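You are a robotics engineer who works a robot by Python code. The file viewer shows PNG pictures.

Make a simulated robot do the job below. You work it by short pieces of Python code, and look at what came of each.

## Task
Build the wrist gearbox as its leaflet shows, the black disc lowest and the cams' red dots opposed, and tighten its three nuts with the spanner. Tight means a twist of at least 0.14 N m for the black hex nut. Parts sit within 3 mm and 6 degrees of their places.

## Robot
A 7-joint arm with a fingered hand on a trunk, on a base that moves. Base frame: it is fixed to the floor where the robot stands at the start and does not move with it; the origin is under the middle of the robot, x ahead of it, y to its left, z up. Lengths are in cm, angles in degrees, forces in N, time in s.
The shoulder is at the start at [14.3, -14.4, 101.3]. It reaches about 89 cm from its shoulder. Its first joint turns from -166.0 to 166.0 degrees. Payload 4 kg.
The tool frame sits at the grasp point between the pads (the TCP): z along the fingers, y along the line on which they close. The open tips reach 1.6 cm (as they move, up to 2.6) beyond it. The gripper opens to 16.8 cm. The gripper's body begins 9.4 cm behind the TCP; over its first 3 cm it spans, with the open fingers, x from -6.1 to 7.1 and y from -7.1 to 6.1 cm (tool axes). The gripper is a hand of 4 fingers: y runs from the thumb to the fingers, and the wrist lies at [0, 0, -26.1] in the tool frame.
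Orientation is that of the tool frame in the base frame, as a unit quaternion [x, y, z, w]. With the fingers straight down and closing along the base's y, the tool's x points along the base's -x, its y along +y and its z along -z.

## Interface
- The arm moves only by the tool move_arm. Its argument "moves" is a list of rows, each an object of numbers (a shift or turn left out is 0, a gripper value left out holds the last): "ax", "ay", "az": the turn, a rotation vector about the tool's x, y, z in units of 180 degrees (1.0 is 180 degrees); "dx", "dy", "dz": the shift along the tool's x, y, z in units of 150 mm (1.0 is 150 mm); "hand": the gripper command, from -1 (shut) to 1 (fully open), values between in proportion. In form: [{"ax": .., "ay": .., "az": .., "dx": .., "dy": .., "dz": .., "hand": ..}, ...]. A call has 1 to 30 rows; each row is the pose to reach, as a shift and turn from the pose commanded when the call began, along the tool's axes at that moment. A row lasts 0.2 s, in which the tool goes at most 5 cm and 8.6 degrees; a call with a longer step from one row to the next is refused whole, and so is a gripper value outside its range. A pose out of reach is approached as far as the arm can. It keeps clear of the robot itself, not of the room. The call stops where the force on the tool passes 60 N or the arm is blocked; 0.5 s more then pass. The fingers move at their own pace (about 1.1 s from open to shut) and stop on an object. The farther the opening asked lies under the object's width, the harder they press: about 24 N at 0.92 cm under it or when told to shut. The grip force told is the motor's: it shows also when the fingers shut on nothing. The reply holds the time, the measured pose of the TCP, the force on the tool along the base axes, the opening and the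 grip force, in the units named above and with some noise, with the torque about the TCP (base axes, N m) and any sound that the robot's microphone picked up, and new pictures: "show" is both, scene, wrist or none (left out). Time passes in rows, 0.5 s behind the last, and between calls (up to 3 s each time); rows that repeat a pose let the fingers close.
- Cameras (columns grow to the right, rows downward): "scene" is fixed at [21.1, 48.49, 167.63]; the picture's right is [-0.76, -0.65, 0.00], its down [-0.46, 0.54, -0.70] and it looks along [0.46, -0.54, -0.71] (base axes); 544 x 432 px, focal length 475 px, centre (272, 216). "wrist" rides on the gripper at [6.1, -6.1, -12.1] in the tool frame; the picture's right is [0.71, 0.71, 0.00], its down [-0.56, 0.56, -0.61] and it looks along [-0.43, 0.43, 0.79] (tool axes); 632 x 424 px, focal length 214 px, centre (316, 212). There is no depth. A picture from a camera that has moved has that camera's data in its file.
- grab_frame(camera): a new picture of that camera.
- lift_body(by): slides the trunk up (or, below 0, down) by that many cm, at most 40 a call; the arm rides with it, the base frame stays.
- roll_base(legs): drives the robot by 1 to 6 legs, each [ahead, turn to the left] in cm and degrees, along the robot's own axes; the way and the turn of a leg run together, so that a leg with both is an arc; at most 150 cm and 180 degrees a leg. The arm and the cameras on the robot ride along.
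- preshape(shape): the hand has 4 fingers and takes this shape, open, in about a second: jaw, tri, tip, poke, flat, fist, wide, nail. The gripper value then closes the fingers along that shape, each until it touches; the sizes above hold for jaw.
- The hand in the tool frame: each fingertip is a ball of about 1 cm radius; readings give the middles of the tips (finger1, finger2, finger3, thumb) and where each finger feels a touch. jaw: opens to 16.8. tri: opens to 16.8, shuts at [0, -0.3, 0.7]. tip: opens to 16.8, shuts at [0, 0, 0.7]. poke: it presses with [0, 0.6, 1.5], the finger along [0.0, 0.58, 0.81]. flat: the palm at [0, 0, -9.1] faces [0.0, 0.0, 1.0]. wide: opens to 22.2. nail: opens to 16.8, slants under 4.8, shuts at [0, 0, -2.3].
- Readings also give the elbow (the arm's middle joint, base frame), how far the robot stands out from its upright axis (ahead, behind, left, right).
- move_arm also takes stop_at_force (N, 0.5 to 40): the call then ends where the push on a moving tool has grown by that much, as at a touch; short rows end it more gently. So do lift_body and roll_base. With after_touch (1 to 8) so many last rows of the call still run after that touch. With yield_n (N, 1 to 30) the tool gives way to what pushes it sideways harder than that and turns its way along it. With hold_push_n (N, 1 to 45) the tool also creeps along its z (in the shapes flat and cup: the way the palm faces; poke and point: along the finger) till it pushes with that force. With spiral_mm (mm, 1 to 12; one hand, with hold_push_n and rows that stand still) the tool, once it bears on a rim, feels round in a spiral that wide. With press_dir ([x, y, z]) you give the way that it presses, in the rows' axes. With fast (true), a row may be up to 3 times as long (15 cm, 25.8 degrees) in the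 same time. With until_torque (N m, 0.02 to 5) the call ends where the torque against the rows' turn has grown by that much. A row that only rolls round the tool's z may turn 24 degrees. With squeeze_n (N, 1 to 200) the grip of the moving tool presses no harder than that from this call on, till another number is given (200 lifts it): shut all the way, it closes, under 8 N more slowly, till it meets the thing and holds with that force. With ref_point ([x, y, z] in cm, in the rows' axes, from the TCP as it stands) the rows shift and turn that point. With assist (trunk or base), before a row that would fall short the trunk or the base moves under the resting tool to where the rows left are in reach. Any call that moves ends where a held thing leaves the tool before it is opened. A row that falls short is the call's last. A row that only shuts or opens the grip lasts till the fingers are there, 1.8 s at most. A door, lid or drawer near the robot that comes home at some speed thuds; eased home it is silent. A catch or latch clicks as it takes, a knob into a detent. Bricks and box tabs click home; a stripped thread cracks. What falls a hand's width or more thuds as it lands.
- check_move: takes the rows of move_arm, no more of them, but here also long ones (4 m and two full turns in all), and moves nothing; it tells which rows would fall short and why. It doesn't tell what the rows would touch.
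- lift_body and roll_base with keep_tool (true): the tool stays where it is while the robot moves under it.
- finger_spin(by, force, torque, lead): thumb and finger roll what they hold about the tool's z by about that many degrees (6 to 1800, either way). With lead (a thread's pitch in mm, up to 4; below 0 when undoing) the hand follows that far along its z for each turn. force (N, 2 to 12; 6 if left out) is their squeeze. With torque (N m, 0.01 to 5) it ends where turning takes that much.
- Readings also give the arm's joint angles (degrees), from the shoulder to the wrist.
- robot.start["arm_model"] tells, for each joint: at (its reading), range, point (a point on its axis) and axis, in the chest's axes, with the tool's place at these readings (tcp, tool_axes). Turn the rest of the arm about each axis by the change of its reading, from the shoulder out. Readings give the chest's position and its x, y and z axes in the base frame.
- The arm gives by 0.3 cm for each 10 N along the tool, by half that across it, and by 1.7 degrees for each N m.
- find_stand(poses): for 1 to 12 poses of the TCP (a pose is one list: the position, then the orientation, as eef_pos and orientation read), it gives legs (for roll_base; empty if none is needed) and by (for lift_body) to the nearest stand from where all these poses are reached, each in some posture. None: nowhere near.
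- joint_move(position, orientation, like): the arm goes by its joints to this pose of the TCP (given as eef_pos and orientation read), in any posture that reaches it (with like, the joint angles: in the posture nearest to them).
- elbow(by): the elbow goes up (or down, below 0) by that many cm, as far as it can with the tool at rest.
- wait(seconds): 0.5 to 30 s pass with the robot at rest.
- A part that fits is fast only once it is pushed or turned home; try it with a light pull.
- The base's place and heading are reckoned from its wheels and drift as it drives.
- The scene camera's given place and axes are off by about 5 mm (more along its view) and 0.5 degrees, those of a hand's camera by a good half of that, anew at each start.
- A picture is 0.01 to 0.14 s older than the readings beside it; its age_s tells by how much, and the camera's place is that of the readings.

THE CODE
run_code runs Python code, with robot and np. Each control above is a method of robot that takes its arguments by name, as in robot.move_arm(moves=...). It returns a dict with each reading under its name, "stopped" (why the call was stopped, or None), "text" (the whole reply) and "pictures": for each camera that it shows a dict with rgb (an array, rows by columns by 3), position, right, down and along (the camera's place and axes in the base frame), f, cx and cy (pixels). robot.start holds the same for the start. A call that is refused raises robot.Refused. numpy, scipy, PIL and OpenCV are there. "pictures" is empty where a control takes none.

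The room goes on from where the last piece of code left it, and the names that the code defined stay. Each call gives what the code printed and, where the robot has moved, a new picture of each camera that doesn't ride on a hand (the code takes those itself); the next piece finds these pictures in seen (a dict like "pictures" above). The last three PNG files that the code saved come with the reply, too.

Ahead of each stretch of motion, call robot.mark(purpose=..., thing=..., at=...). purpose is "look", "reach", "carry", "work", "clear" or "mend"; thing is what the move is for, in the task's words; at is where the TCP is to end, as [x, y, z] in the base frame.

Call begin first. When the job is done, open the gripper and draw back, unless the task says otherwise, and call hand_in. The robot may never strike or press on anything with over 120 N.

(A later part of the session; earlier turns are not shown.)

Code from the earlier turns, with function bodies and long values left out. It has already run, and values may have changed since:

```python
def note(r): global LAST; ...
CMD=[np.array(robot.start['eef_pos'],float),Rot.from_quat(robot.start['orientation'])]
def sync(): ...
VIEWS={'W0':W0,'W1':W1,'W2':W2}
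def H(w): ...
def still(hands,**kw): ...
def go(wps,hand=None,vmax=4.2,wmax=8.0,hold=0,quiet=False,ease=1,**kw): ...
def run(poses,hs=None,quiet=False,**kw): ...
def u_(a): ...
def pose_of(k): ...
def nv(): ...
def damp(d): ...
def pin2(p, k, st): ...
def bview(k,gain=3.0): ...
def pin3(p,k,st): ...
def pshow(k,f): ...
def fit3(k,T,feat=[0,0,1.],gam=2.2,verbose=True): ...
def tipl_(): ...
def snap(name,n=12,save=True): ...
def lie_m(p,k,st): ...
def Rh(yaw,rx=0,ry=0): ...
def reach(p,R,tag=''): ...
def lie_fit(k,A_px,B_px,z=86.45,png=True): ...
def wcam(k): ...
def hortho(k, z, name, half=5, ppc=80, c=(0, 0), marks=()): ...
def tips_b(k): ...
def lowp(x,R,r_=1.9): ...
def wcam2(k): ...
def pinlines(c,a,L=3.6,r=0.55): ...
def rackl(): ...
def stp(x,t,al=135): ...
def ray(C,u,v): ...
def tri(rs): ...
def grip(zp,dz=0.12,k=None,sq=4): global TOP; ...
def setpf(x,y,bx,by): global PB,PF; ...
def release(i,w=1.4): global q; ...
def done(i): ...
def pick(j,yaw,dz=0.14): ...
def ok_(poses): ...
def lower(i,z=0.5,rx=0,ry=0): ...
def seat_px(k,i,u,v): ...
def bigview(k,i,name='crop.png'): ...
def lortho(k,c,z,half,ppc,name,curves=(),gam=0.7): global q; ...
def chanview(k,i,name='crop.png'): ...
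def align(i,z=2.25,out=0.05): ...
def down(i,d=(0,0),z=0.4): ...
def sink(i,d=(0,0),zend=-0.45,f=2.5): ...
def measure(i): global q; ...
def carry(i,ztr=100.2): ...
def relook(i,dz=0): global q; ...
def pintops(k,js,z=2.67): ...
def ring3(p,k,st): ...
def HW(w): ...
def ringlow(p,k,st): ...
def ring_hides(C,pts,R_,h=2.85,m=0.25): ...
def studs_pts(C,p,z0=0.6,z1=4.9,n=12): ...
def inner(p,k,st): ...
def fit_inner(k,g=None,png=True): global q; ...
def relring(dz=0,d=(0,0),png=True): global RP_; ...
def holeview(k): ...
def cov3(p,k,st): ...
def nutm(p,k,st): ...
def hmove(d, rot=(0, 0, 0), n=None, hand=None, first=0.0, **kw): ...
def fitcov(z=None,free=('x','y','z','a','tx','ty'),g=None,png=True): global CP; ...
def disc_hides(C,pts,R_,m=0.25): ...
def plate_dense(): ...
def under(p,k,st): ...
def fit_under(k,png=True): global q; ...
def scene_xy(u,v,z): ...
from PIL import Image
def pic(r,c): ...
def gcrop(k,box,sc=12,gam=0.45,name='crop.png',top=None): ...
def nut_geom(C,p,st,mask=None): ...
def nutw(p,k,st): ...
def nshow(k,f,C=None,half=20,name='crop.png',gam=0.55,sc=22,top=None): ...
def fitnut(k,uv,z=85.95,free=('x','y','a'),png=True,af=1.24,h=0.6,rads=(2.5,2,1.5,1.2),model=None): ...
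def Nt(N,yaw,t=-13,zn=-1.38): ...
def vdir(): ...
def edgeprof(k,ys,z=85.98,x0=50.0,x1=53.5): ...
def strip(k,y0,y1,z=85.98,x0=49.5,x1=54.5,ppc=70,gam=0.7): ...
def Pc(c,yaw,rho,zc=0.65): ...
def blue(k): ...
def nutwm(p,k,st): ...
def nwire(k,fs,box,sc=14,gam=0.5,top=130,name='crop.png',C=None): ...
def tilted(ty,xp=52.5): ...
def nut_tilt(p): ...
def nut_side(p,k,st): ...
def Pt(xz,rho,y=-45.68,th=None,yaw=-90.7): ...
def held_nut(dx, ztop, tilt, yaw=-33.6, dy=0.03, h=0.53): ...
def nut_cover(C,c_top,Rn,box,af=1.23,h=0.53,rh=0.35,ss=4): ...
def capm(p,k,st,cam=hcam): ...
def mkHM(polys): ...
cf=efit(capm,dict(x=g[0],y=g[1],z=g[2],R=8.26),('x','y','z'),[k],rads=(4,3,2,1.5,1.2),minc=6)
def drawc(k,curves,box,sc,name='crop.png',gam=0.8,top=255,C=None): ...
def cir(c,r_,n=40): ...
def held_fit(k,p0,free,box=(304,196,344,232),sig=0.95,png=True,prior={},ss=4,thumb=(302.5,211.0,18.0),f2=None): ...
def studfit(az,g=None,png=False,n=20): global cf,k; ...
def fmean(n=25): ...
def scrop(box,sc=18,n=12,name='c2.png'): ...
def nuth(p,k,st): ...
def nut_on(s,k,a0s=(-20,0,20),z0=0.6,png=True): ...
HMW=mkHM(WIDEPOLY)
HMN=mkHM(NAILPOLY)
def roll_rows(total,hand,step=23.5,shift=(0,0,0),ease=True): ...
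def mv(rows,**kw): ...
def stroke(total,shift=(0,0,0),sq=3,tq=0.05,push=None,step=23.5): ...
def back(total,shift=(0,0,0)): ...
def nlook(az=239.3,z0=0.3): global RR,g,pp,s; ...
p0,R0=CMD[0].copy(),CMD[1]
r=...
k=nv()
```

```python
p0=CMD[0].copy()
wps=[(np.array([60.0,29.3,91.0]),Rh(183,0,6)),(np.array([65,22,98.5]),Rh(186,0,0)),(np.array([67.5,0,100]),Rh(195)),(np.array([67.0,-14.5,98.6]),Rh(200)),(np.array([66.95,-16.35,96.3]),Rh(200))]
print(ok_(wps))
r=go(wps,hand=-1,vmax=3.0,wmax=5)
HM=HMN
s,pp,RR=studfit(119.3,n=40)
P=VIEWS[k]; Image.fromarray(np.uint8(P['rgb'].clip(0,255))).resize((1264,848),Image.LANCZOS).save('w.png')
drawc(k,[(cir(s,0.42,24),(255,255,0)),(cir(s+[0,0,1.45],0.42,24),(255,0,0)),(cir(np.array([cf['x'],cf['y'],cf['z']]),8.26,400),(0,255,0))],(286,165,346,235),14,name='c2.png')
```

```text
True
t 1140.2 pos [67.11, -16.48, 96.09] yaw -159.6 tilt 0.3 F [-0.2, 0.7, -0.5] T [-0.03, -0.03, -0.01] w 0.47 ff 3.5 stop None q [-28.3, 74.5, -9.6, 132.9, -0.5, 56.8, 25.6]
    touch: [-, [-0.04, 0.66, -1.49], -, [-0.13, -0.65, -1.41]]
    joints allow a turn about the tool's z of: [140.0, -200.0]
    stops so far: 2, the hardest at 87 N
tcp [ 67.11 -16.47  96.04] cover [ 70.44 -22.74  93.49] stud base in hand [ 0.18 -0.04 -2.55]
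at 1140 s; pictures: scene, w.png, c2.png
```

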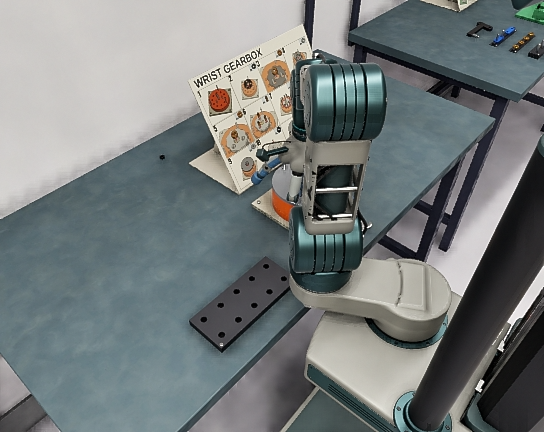

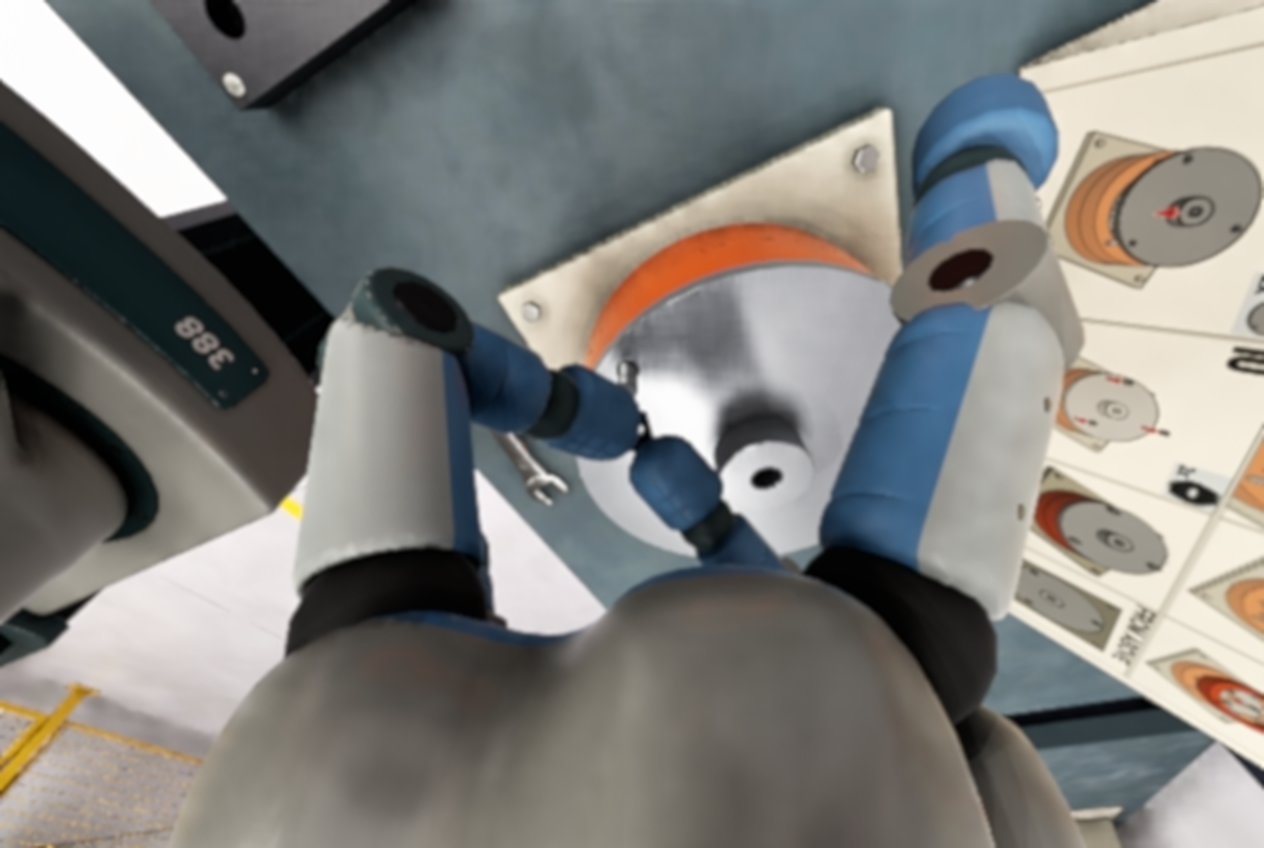

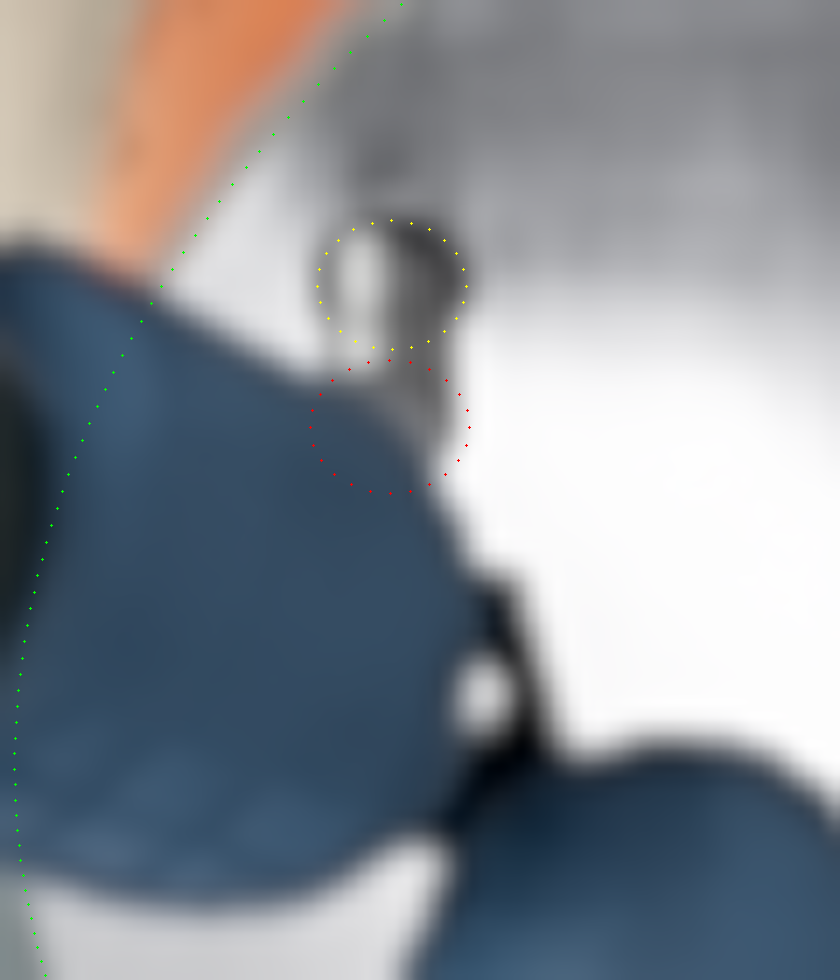

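```python
for t0 in (0,-8):
    hn=held_fit(k,dict(x=0.05,y=0.0,z=1.6,t=t0,a=0,rh=0.44,af=1.21,s=1.14),('x','y','z','t','a','rh','tu','tv','s'),prior=dict(y=(0.0,0.05),z=(1.58,0.06),a=(0,2),rh=(0.44,0.03)))
print(VIEWS[k]['rd']['fingertips'])
```

```text
x=-0.050(0.019) y=-0.096(0.021) z=1.658(0.037) t=-9.259(0.509) a=-0.673(0.342) rh=0.492(0.003) tu=319.789(0.050) tv=210.279(0.127) s=1.084(0.020) n 195 rms 8.90
x=-0.108(0.021) y=-0.156(0.023) z=1.765(0.040) t=-9.533(0.492) a=-0.433(0.331) rh=0.488(0.003) tu=319.735(0.061) tv=210.754(0.159) s=1.112(0.021) n 182 rms 8.89
[[10.9, 0.06, -0.3], [-0.05, 1.18, -2.41], [-10.91, 0.07, -0.03], [-0.02, -1.16, -2.29]]
at 1140 s; pictures: crop.png
```

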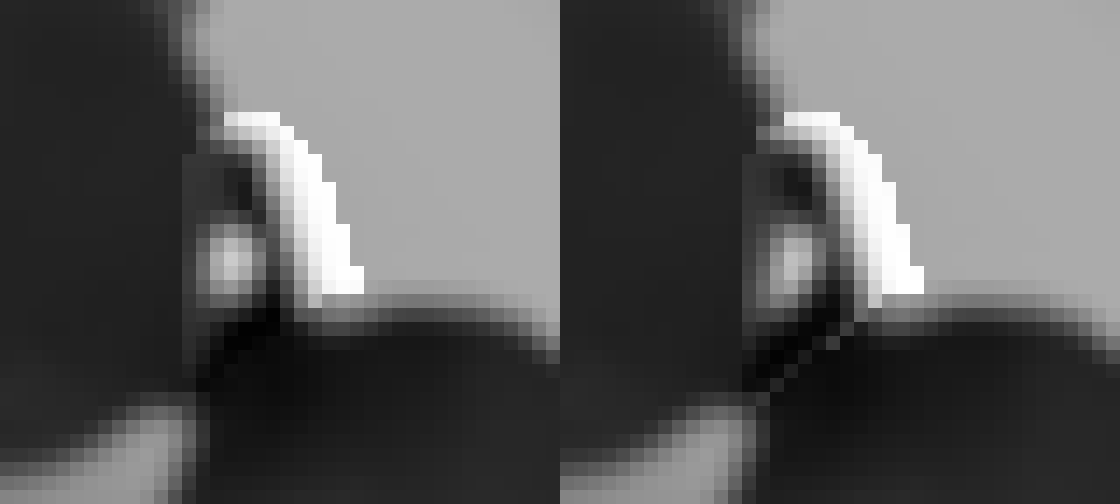

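```python
for z0 in (1.55,1.65):
    hn=held_fit(k,dict(x=0.05,y=0.01,z=z0,t=-8,a=0,rh=0.47,af=1.12,s=1.1),('x','z','t','af','rh','tu','tv','s'),prior=dict(z=(z0,0.04)))
print([VIEWS[kk]['rd'].get('touch') for kk in list(VIEWS)[-3:]])
```

```text
x=0.144(0.009) z=1.437(0.006) t=-9.796(0.522) af=1.400(0.020) rh=0.540(0.005) tu=319.508(0.065) tv=214.415(0.321) s=1.238(0.031) n 172 rms 7.41
x=0.130(0.010) z=1.451(0.006) t=-9.862(0.515) af=1.395(0.023) rh=0.528(0.005) tu=319.658(0.071) tv=214.341(0.329) s=1.281(0.032) n 161 rms 6.83
[[None, [-0.14, 0.75, -1.74], None, [0.0, -0.57, -1.79]], [None, [-0.13, 0.69, -1.48], None, [-0.16, -0.59, -1.49]], [None, [-0.04, 0.66, -1.49], None, [-0.13, -0.65, -1.41]]]
at 1140 s; pictures: crop.png
```

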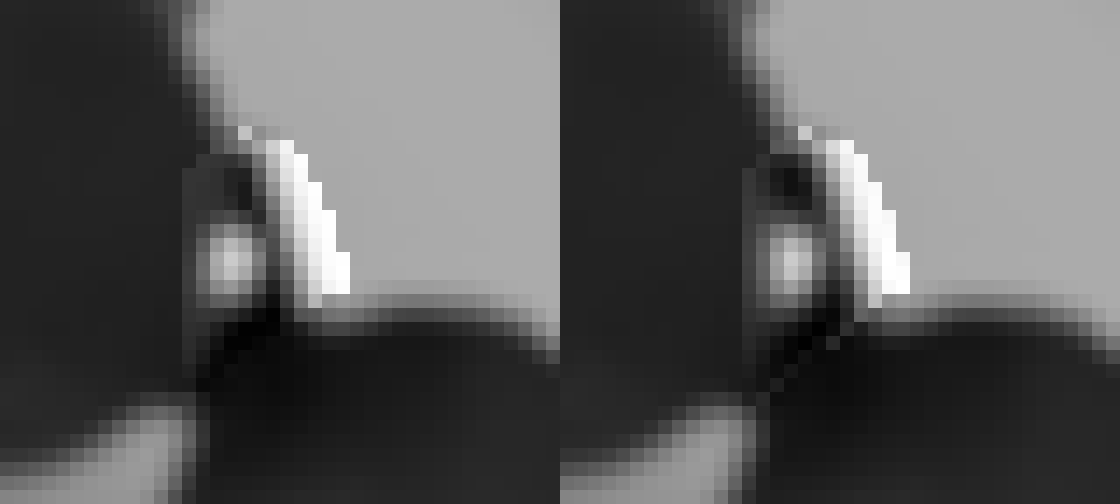

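```python
NB=np.array([0.07,0.0,1.08])   # nut's bottom centre in the hand frame (z up)
stud_w=pp+RR@s; nut_w=pp+RR@NB; print(stud_w,nut_w)
p0,R0=CMD[0].copy(),CMD[1]
FL=np.diag([-1.0,1,-1])
def hand_pt(R,v): return R.as_matrix()@FL@v
n0=p0+hand_pt(R0,NB); dn=stud_w+[0,0,2.1]-nut_w; print(dn)
poses=[]
for s_ in (0.15,0.45,0.75,0.95,1):
    R=Rh(200,0,7*min(1,s_*1.3)); poses.append((n0+dn*[min(1,s_*1.3),min(1,s_*1.3),s_]-hand_pt(R,NB),R))
print(ok_(poses))
r=run(poses,hs=[-1]*len(poses))
s,pp,RR=studfit(119.3,n=30)
print('nut - stud (world)',np.round(RR@(NB-s),2))
drawc(k,[(cir(s,0.42,24),(255,255,0)),(cir(np.array([cf['x'],cf['y'],cf['z']]),0.01,4),(0,255,0))],(290,180,340,230),18)
```

```text
[ 66.93 -16.48  93.49] [ 67.05 -16.49  97.12]
[-0.11  0.01 -1.53]
True
t 1141.6 pos [67.11, -16.27, 94.76] yaw -159.6 tilt 7.4 F [-0.4, 0.7, 0.3] T [-0.03, -0.01, -0.01] w 0.47 ff 3.3 stop None q [-25.4, 81.4, -12.7, 139.4, -11.3, 50.7, 24.2]
    touch: [-, [-0.11, 0.56, -1.49], -, [-0.08, -0.77, -1.37]]
    joints allow a turn about the tool's z of: [140.0, -200.0]
    stops so far: 2, the hardest at 87 N
   tips [[10.9, 0.06, -0.3], [-0.05, 1.18, -2.41], [-10.91, 0.07, -0.03], [-0.02, -1.16, -2.29]]
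tcp [ 67.04 -16.24  94.75] cover [ 70.37 -22.72  93.54] stud base in hand [ 0.39  0.15 -1.18]
nut - stud (world) [-0.02  0.15  2.28]
at 1142 s; pictures: scene, crop.png
```

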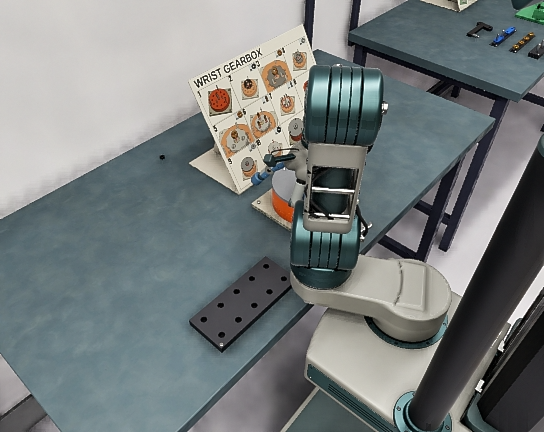

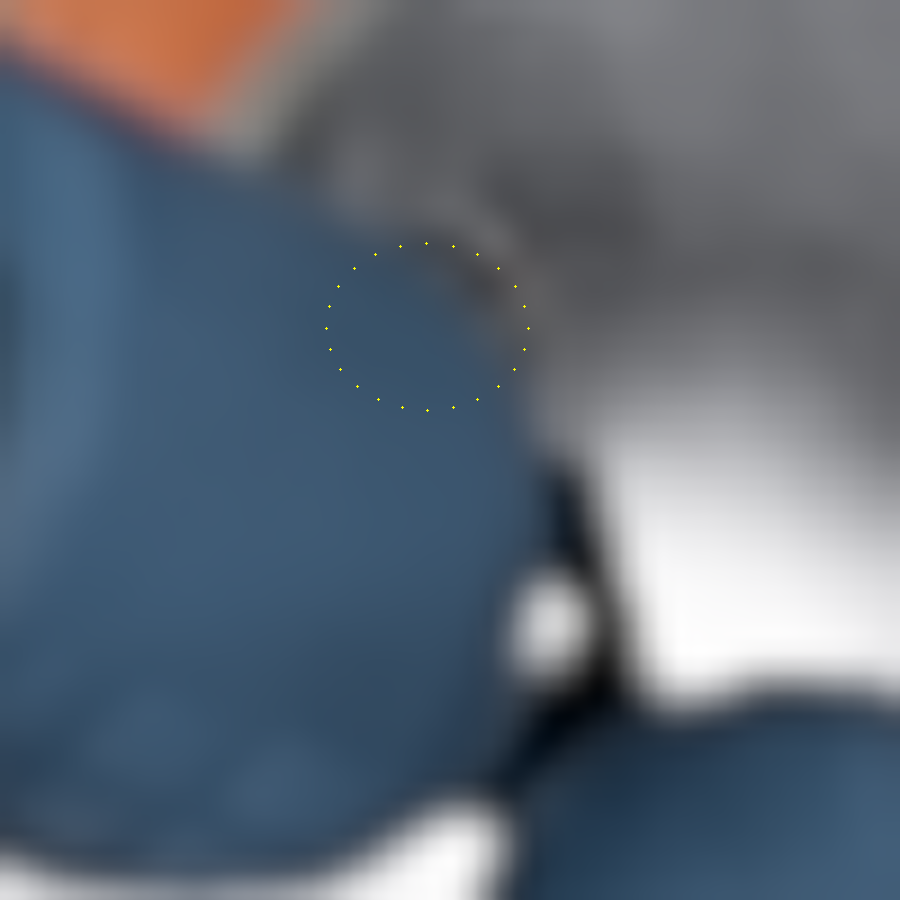

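```python
p0,R0=CMD[0].copy(),CMD[1]
r=run([(p0+np.array(d),R0) for d in ([0.01,-0.06,-0.15],[0.02,-0.12,-0.35],[0.02,-0.12,-0.5])],hs=[-1]*3)
s,pp,RR=studfit(119.3,n=30); e=RR@(NB-s)
print('nut - stud (world)',np.round(e,2))
if np.hypot(e[0],e[1])<0.1:
    p0=CMD[0].copy(); dz=e[2]-1.35
    r=run([(p0+np.array([0,0,-dz*s_]),R0) for s_ in (0.3,0.55,0.8,1,1,1)],hs=[-1]*6)
    s,pp,RR=studfit(119.3,n=30); print('nut - stud (world)',np.round(RR@(NB-s),2))
drawc(k,[(cir(s,0.42,24),(255,255,0))],(290,180,340,230),18)
```

```text
t 1142.5 pos [67.22, -16.44, 94.19] yaw -159.6 tilt 7.4 F [0.6, 0.8, -0.3] T [-0.02, 0.02, 0.0] w 0.47 ff 3.9 stop None q [-25.1, 81.2, -11.8, 139.9, -11.0, 49.4, 23.8]
    touch: [-, [-0.12, 0.74, -1.4], -, [-0.16, -0.58, -1.57]]
    joints allow a turn about the tool's z of: [140.0, -200.0]
    stops so far: 2, the hardest at 87 N
   tips [[10.9, 0.06, -0.3], [-0.03, 1.22, -2.32], [-10.91, 0.07, -0.03], [-0.03, -1.13, -2.41]]
tcp [ 67.18 -16.36  94.2 ] cover [ 70.48 -22.69  93.52] stud base in hand [ 0.31  0.01 -0.65]
nut - stud (world) [0.01 0.01 1.74]
t 1143.7 pos [67.19, -16.45, 93.87] yaw -159.6 tilt 7.4 F [-0.2, -0.8, -0.2] T [0.01, 0.0, -0.01] w 0.42 ff 3.7 stop None q [-25.2, 81.1, -11.4, 140.4, -10.8, 48.5, 23.7]
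    mean force: [0.22, -0.04, 0.58]
    touch: [-, [-0.14, 0.72, -1.47], -, [-0.08, -0.58, -1.39]]
    joints allow a turn about the tool's z of: [140.0, -190.0]
    stops so far: 2, the hardest at 87 N
   tips [[10.9, 0.06, -0.3], [-0.03, 1.22, -2.32], [-10.91, 0.07, -0.03], [0.06, -1.11, -2.25]]
tcp [ 67.21 -16.35  93.86] cover [ 70.48 -22.75  93.51] stud base in hand [ 0.31  0.06 -0.31]
nut - stud (world) [0.04 0.08 1.41]
at 1144 s; pictures: scene, crop.png
```

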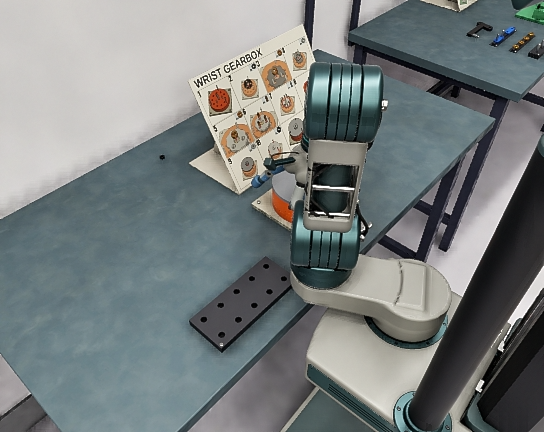

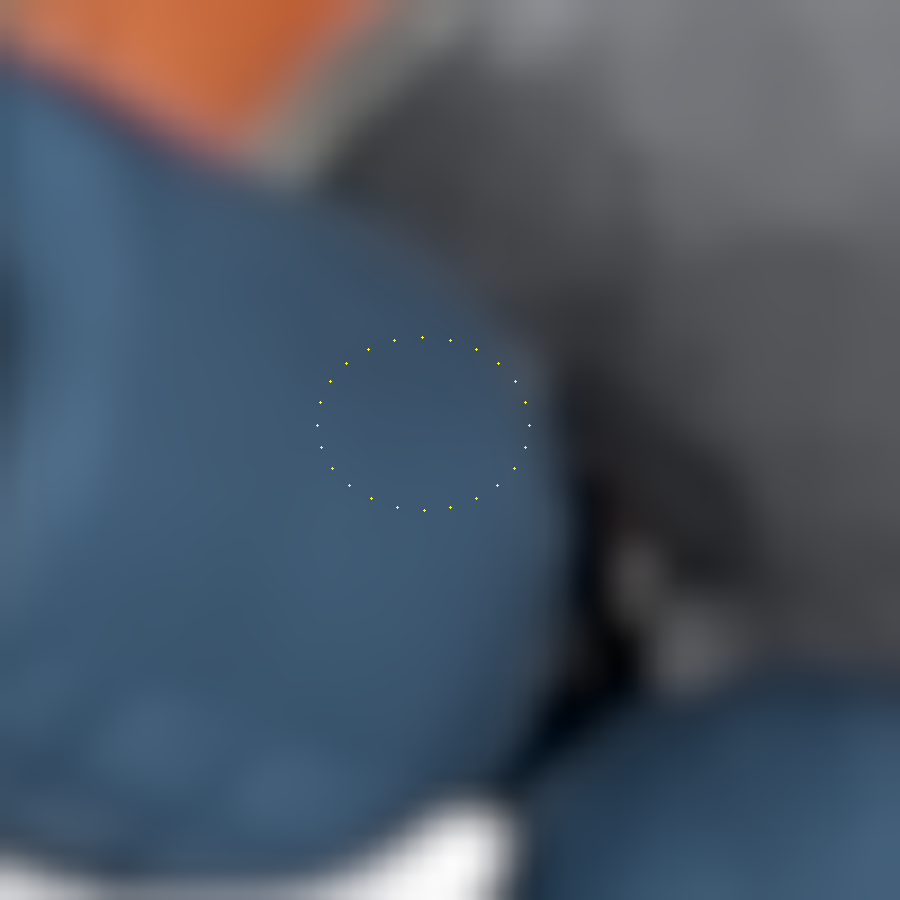

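```python
p0=CMD[0].copy()
r=run([(p0+np.array([0,-0.02,-0.42*s_]),R0) for s_ in (0.25,0.5,0.75,1,1,1)],hs=[-1]*6)
s,pp,RR=studfit(119.3,n=30); print('nut - stud (world)',np.round(RR@(NB-s),2))
drawc(k,[(cir(s,0.42,24),(255,255,0))],(290,180,340,230),18,gam=0.6)
```

```text
t 1145.0 pos [67.09, -16.36, 93.32] yaw -159.5 tilt 7.3 F [0.7, 3.1, 2.0] T [-0.02, 0.01, -0.02] w 0.47 ff 3.6 stop None q [-25.0, 80.9, -10.7, 140.9, -10.5, 47.3, 23.3]
    mean force: [0.34, 3.54, 2.71]
    touch: [-, [-0.15, 0.66, -1.43], -, [-0.19, -0.67, -1.37]]
    joints allow a turn about the tool's z of: [140.0, -190.0]
    stops so far: 2, the hardest at 87 N
   tips [[10.9, 0.06, -0.3], [0.05, 1.02, -2.38], [-10.91, 0.07, -0.03], [-0.02, -1.24, -2.24]]
tcp [ 67.12 -16.32  93.29] cover [ 70.41 -22.72  93.45] stud base in hand [0.22 0.06 0.18]
nut - stud (world) [0.02 0.07 0.91]
at 1145 s; pictures: scene, crop.png
```

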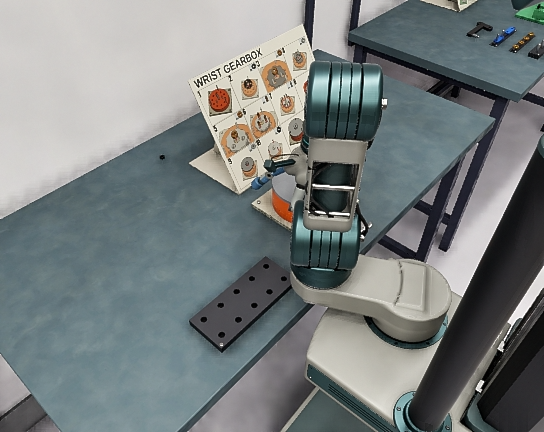

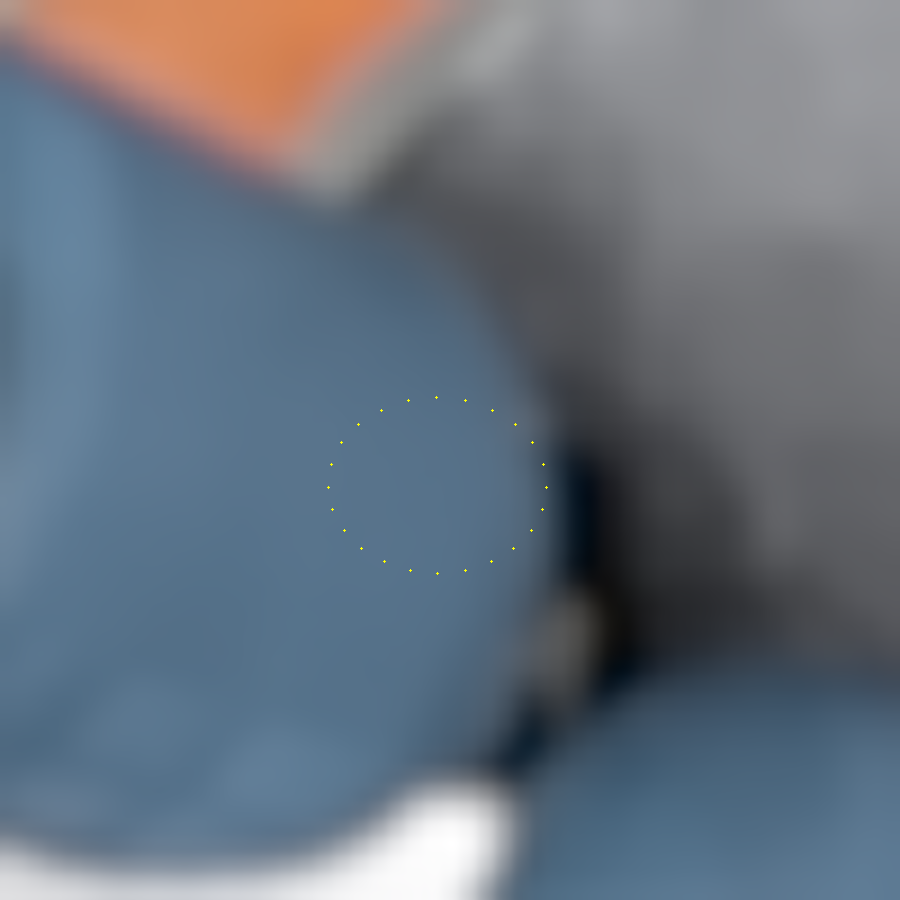

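```python
robot.mark(purpose='reach', thing='black hex nut', at=[66.9,-16.42,95.5])
p0=CMD[0].copy()
poses=[(p0+np.array(d),Rh(200,0,t)) for d,t in (([0,0.05,0],7),([0,0.05,0.3],7),([-0.05,0.02,1.3],6),([-0.15,-0.02,2.7],3),([-0.22,-0.05,3.9],0.5),([-0.22,-0.05,4.5],0))]
r=run(poses,hs=[H(2.5),H(3.2),H(4),H(6),H(9),H(12)],squeeze_n=200)
r=robot.preshape(shape='wide'); note(r)
k=nv(); snap(k,n=30,save=False); P=VIEWS[k]
Image.fromarray(np.uint8(P['rgb'].clip(0,255))).resize((1264,848),Image.LANCZOS).save('w.png')
gcrop(k,(292,150,342,200),18,0.8)
```

```text
t 1147.9 pos [67.07, -16.5, 97.86] yaw -159.7 tilt 0.2 F [0.2, -0.2, -0.7] T [0.02, 0.03, -0.06] w 11.67 ff 0.1 stop None q [-28.0, 74.2, -12.1, 131.4, -0.3, 60.5, 25.4]
    joints allow a turn about the tool's z of: [140.0, -200.0]
    stops so far: 2, the hardest at 87 N
   tips [[12.43, 0.05, -1.22], [0.0, 6.76, 0.64], [-12.4, -0.04, -1.3], [0.01, -6.82, 0.75]]
at 1149 s; pictures: scene, w.png, crop.png
```

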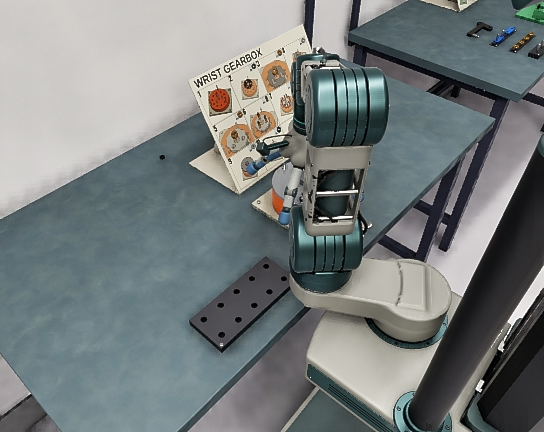

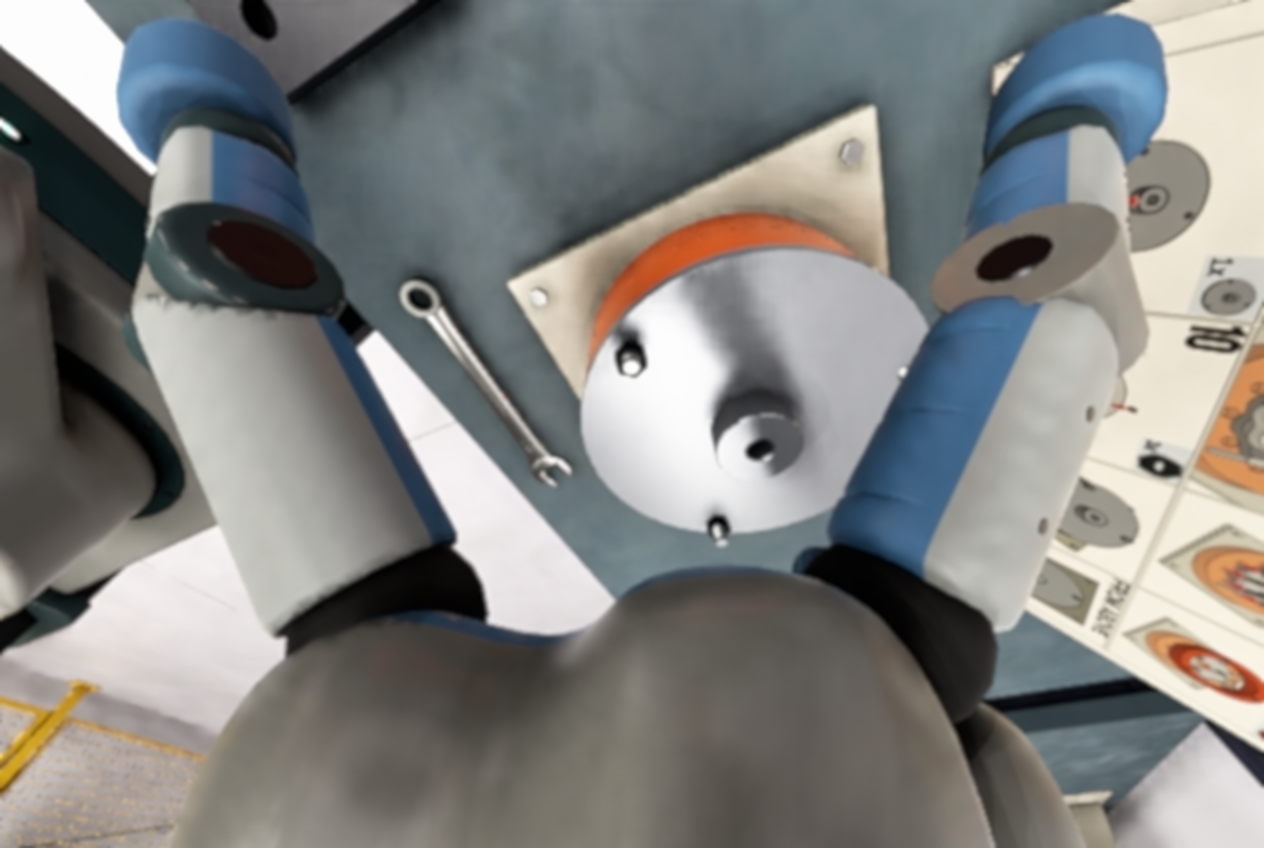

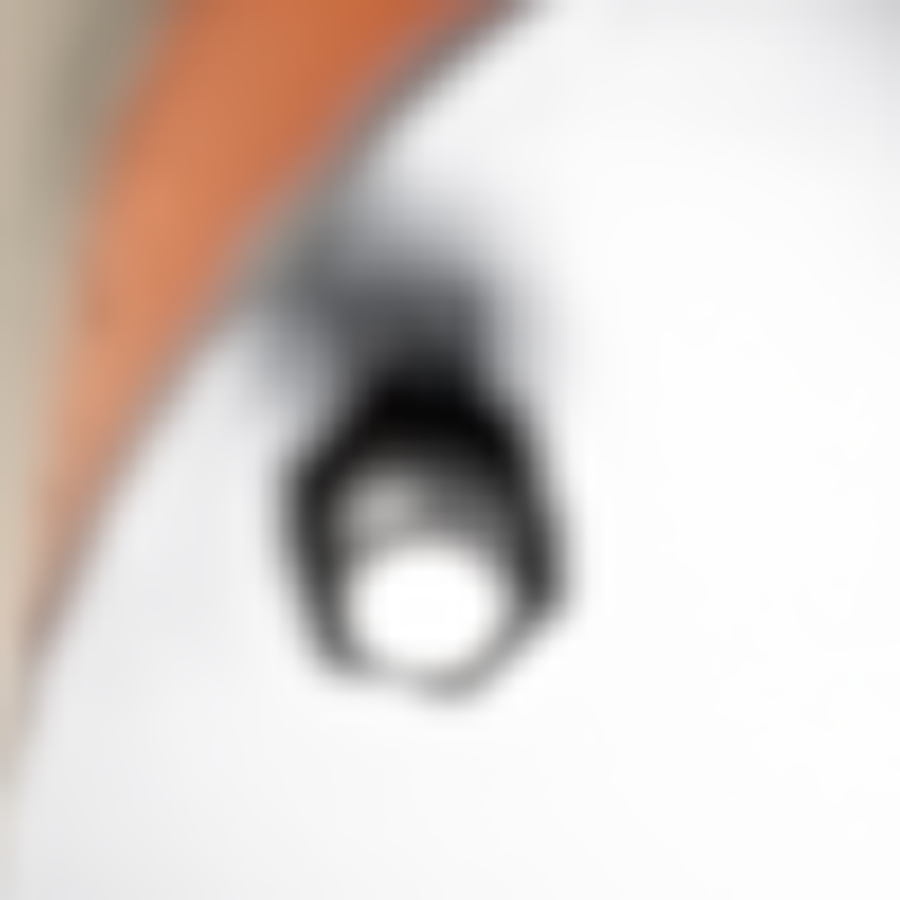

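```python
OPENPOLY=[[(120,60),(200,15),(290,110),(345,310),(455,540),(490,615),(280,640),(130,320)],[(935,290),(990,120),(1100,12),(1170,70),(1145,360),(1000,635),(800,560),(832,520)],[(180,848),(290,640),(480,612),(580,630),(650,575),(800,560),(1000,640),(1090,848)]]
HMO=mkHM(OPENPOLY); HM=HMO
s,pp,RR=studfit(119.3,n=20); g=nut_on(s,k,a0s=(0,),png=False)
p0,R0=CMD[0].copy(),CMD[1]; d=RR@(s+[0,0,2.1]); print(d)
poses=[(p0+d*[min(1,2*s_),min(1,2*s_),s_],R0) for s_ in (0,0,0,0.04,0.12,0.3,0.55,0.8,0.95,1)]
r=run(poses,hs=[HW(2.9)]*len(poses)); HM=HMW
def centre(az,h):
    global s,pp,RR
    s,pp,RR=studfit(az,n=20); return RR@np.array([s[0]+0.03,s[1]-0.03,s[2]+h])
d=centre(119.3,2.0); print(d)
robot.mark(purpose='work', thing='black hex nut', at=[66.9,-16.42,95.5])
r=stroke(130,shift=d*0.7,tq=0.08,sq=3)
r=mv([dict(hand=HW(2.9))],squeeze_n=200); sync()
nlook(119.3,z0=0.5)
```

```text
tcp [ 66.9  -16.41  97.83] cover [ 70.38 -22.69  93.56] stud base in hand [ 0.04  0.   -4.27]
a=-10.460(1.951) | n [26] rms 0.33
  height 0.52  side off 0.01  a -10.5
[-0.04 -0.02 -2.17]
t 1154.5 pos [66.82, -16.6, 95.61] yaw -159.7 tilt 0.2 F [0.3, -0.4, -0.3] T [-0.01, 0.0, 0.01] w 2.92 ff 0.1 stop None q [-27.8, 74.0, -9.8, 134.2, -0.2, 55.5, 25.3]
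    joints allow a turn about the tool's z of: [140.0, -200.0]
    stops so far: 2, the hardest at 87 N
   tips [[2.38, 0.01, 0.76], [-0.02, 2.4, 0.69], [-2.33, 0.02, 0.75], [0.04, -2.36, 0.66]]
tcp [ 66.85 -16.5   95.6 ] cover [ 70.35 -22.71  93.55] stud base in hand [-0.   -0.05 -2.05]
[-0.05  0.07 -0.05]
grip z 95.65 w 1.18 ff 2.7 F [0.7, -0.8, 2.3] tips [[1.48, 0.02, 0.66], [-0.03, 1.36, 0.52], [-1.39, 0.03, 0.79], [0.0, -1.47, 0.59]] touch [[0.82, 0.0, 0.9], [-0.03, 0.62, 0.81], [-0.7, -0.02, 0.88], [-0.05, -0.75, 0.73]]
turned: yaw 70 z [66.81, -16.43, 95.68] w 1.16 F [0.7, 0.3, 1.7] T [-0.02, 0.03, 0.02] j7 154.9 touch [[0.8, -0.15, 0.95], [-0.04, 0.58, 0.9], [-0.71, -0.01, 0.84], [0.12, -0.68, 0.87]] None
tcp [ 66.84 -16.41  95.65] cover [ 70.4  -22.53  93.54] stud base in hand [ 0.13  0.   -2.12]
a=-2.256(1.931) | n [29] rms 0.29
  height 0.43  side off 0.10  a -2.3
a=-1.121(1.914) | n [29] rms 0.27
  height 0.46  side off 0.09  a -1.1
at 1160 s; pictures: scene, crop.png
```

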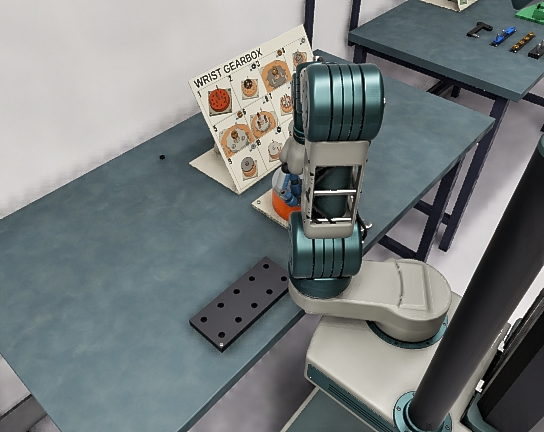

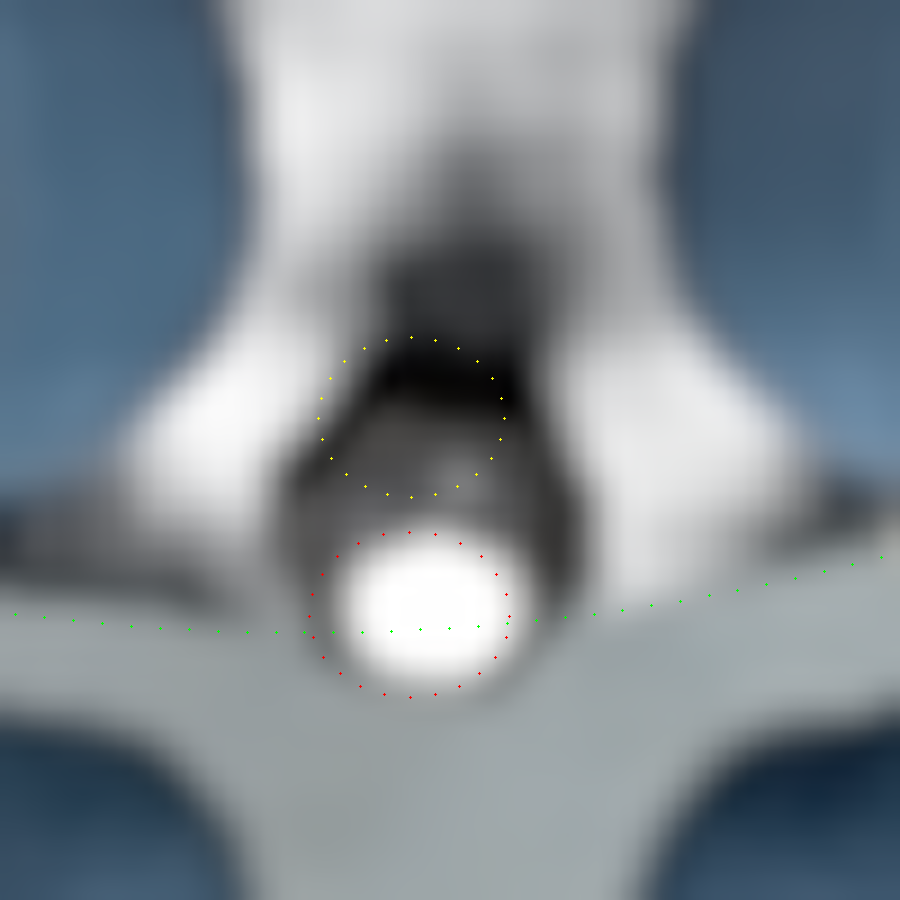

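```python
def cycle(az,ang,h,sq=3,z0=0.3):
    r=back(ang)
    if r['stopped']: print('back',r['stopped'])
    d=centre(az,h); d=np.where(np.abs(d)>0.06,d*0.7,0)
    r=stroke(ang,shift=d,tq=0.08,sq=sq); st_=r['stopped']
    r=mv([dict(hand=HW(2.9))],squeeze_n=200); sync(); nlook(az,z0=z0)
    return st_
for h,z0 in ((2.0,0.35),(1.95,0.25),(1.88,0.15)):
    if cycle(119.3,315,h,3,z0): break
```

```text
tcp [ 66.85 -16.35  95.63] cover [ 70.47 -22.52  93.56] stud base in hand [ 0.12  0.02 -2.08]
grip z 95.53 w 0.7 ff 3.1 F [-0.7, -3.1, 2.4] tips [[1.58, 0.05, 0.77], [0.03, 1.38, 0.74], [-1.47, 0.04, 0.65], [0.0, -1.26, 0.77]] touch [[0.96, 0.02, 1.07], [0.1, 0.68, 0.79], [-0.66, -0.05, 0.85], [-0.06, -0.65, 0.93]]
turned: yaw 70 z [66.94, -16.44, 95.52] w 0.66 F [1.6, -2.4, 1.7] T [-0.06, 0.0, 0.01] j7 155.1 touch [[1.04, 0.14, 1.18], [0.1, 0.67, 0.87], [-0.63, 0.03, 0.95], [-0.17, -0.59, 1.0]] None
tcp [ 66.96 -16.32  95.46] cover [ 70.47 -22.56  93.51] stud base in hand [ 0.01  0.01 -1.96]
a=-8.862(1.592) | n [29] rms 0.27
  height 0.36  side off 0.10  a -8.9
a=-8.877(1.590) | n [29] rms 0.27
  height 0.36  side off 0.10  a -8.9
tcp [ 66.87 -16.33  95.44] cover [ 70.42 -22.6   93.48] stud base in hand [ 0.03 -0.03 -1.97]
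grip z 95.55 w 1.18 ff 3.3 F [1.5, -1.2, 0.1] tips [[1.52, 0.04, 0.58], [0.05, 1.37, 0.77], [-1.17, -0.06, 0.72], [0.08, -1.49, 0.6]] touch [[0.89, 0.08, 0.77], [0.16, 0.67, 0.87], [-0.48, -0.06, 0.83], [0.1, -0.81, 0.89]]
turned: yaw 70 z [66.92, -16.28, 95.64] w 0.94 F [-0.1, 0.4, 4.0] T [0.01, -0.01, 0.05] j7 155.1 touch [[0.93, 0.0, 0.99], [0.01, 0.7, 1.05], [-0.69, 0.03, 1.05], [-0.13, -0.66, 0.97]] None
tcp [ 66.83 -16.4   95.46] cover [ 70.35 -22.58  93.52] stud base in hand [ 0.07  0.02 -1.94]
a=-6.453(1.830) | n [24] rms 0.26
  height 0.20  side off 0.10  a -6.5
a=-6.464(1.831) | n [24] rms 0.26
  height 0.20  side off 0.10  a -6.5
tcp [ 67.05 -16.42  95.57] cover [ 70.5  -22.58  93.58] stud base in hand [-0.04  0.11 -1.99]
grip z 95.52 w 1.02 ff 2.7 F [-0.1, -0.4, 2.6] tips [[1.55, 0.05, 0.68], [-0.03, 1.33, 0.71], [-1.27, -0.08, 0.66], [0.01, -1.51, 0.6]] touch [[1.03, 0.08, 1.02], [0.04, 0.59, 0.83], [-0.51, -0.07, 0.84], [0.01, -0.81, 1.0]]
turned: yaw 70 z [66.8, -16.45, 95.49] w 0.99 F [-1.7, -1.5, 4.2] T [-0.05, 0.02, -0.01] j7 155.0 touch [[0.97, 0.08, 1.12], [0.05, 0.52, 0.9], [-0.62, -0.07, 0.85], [-0.32, -0.75, 0.91]] None
tcp [ 66.88 -16.37  95.51] cover [ 70.35 -22.55  93.54] stud base in hand [ 0.06  0.07 -1.97]
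a=-16.252(1.460) | n [21] rms 0.27
  height 0.49  side off 0.09  a -16.3
a=-13.282(1.344) | n [22] rms 0.19
  height 0.11  side off 0.09  a -13.3
at 1189 s; pictures: scene, crop.png
```

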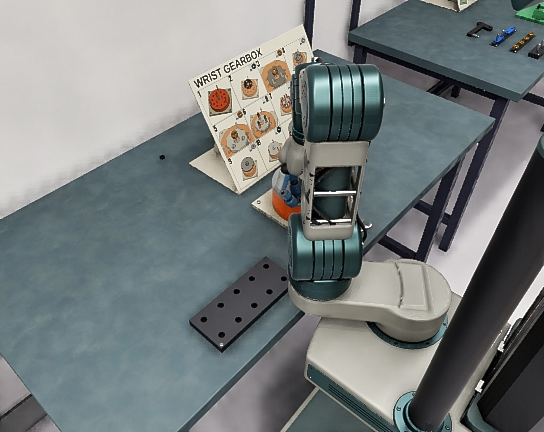

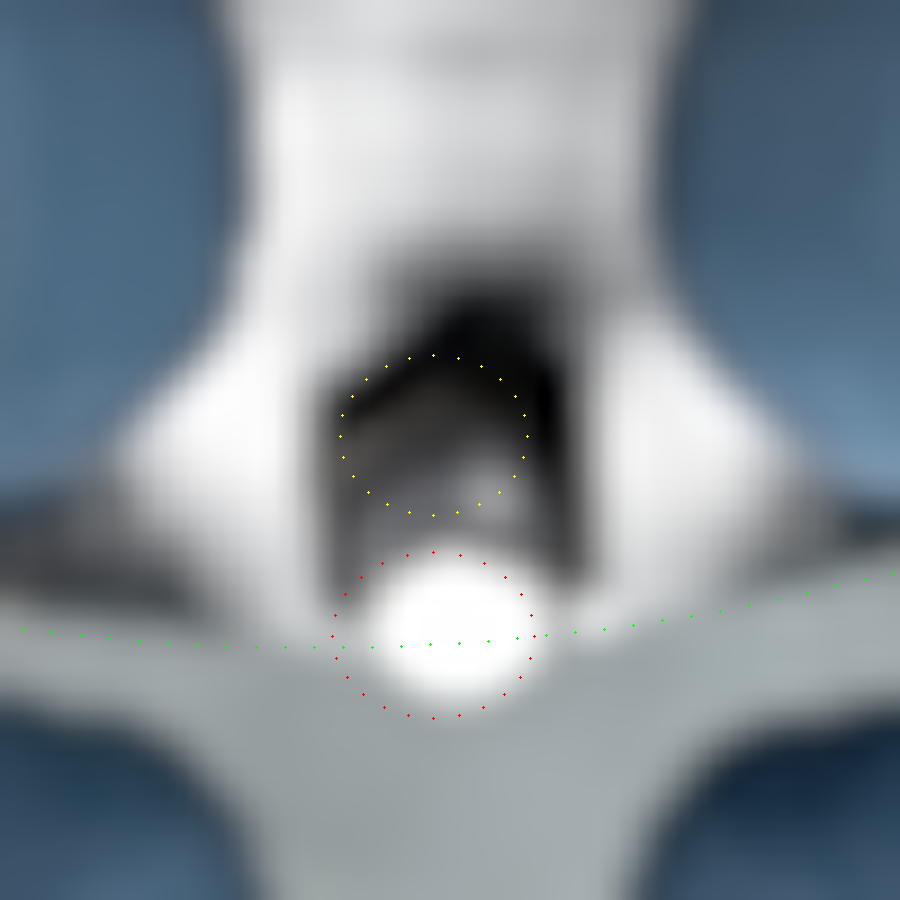

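```python
st_=cycle(119.3,315,1.85,3.5,0.03)
```

```text
tcp [ 66.9  -16.39  95.5 ] cover [ 70.43 -22.61  93.54] stud base in hand [ 0.04  0.01 -1.96]
grip z 95.59 w 0.91 ff 3.6 F [1.7, 0.5, 6.0] tips [[1.46, -0.06, 0.75], [-0.03, 1.36, 0.68], [-1.22, -0.05, 0.65], [-0.03, -1.56, 0.68]] touch [[0.84, 0.05, 1.07], [0.13, 0.57, 1.15], [-1.03, 0.06, 1.5], None]
turned: yaw 70 z [66.96, -16.3, 95.57] w 0.84 F [-1.4, -0.2, 5.2] T [0.02, 0.0, 0.01] j7 155.2 touch [[0.89, 0.13, 1.06], [0.15, 0.62, 0.99], [-0.45, -0.15, 0.96], [0.01, -0.75, 1.06]] None
tcp [ 66.95 -16.22  95.61] cover [ 70.39 -22.54  93.55] stud base in hand [-0.09  0.06 -2.06]
a=-10.027(1.892) | n [23] rms 0.31
  height 0.01  side off 0.09  a -10.0
a=-10.025(1.893) | n [23] rms 0.31
  height 0.01  side off 0.09  a -10.0
at 1199 s; pictures: scene, crop.png
```

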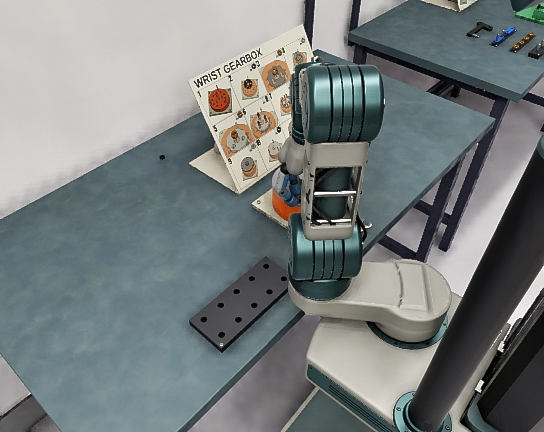

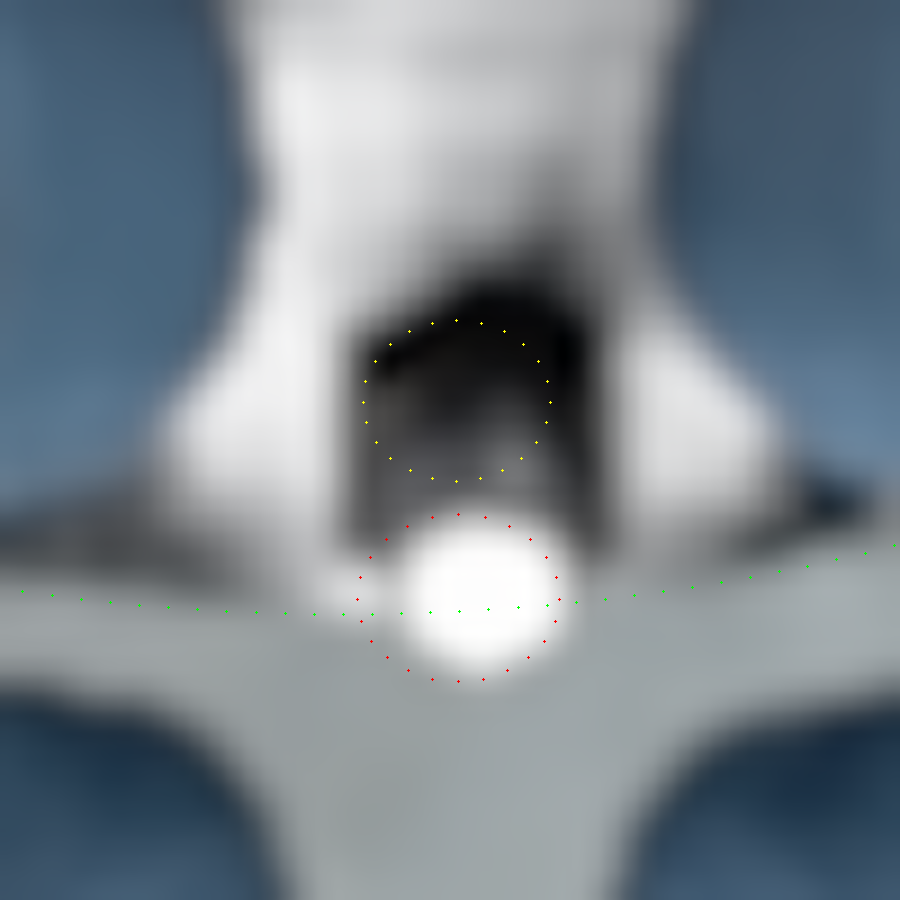

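```python
st_=cycle(119.3,300,1.85,3.5,0.0)
```

```text
tcp [ 67.14 -16.42  95.4 ] cover [ 70.63 -22.65  93.48] stud base in hand [-0.02  0.02 -1.92]
grip z 95.37 w 1.2 ff 0.1 F [-0.9, -2.0, 4.1] tips [[1.58, 0.03, 0.66], [0.02, 1.48, 0.73], [-1.58, 0.02, 0.6], [0.01, -1.49, 0.61]] touch [[1.49, -0.12, 1.66], [0.24, 0.66, 1.11], None, [0.03, -1.32, 1.58]]
turned: yaw 70 z [66.93, -16.4, 95.58] w 0.91 F [-1.7, 0.0, 7.1] T [-0.01, 0.03, 0.01] j7 155.1 touch [[0.63, 0.09, 0.89], [0.04, 0.44, 0.89], [-0.32, -0.09, 0.86], [-0.02, -0.62, 0.74]] None
tcp [ 67.   -16.36  95.59] cover [ 70.47 -22.65  93.59] stud base in hand [-0.06  0.02 -2.  ]
a=-14.454(1.298) | n [24] rms 0.24
  height 0.12  side off 0.07  a -14.5
a=39.332(1.835) | n [15] rms 0.22
  height -0.21  side off 0.11  a 39.3
at 1208 s; pictures: scene, crop.png
```

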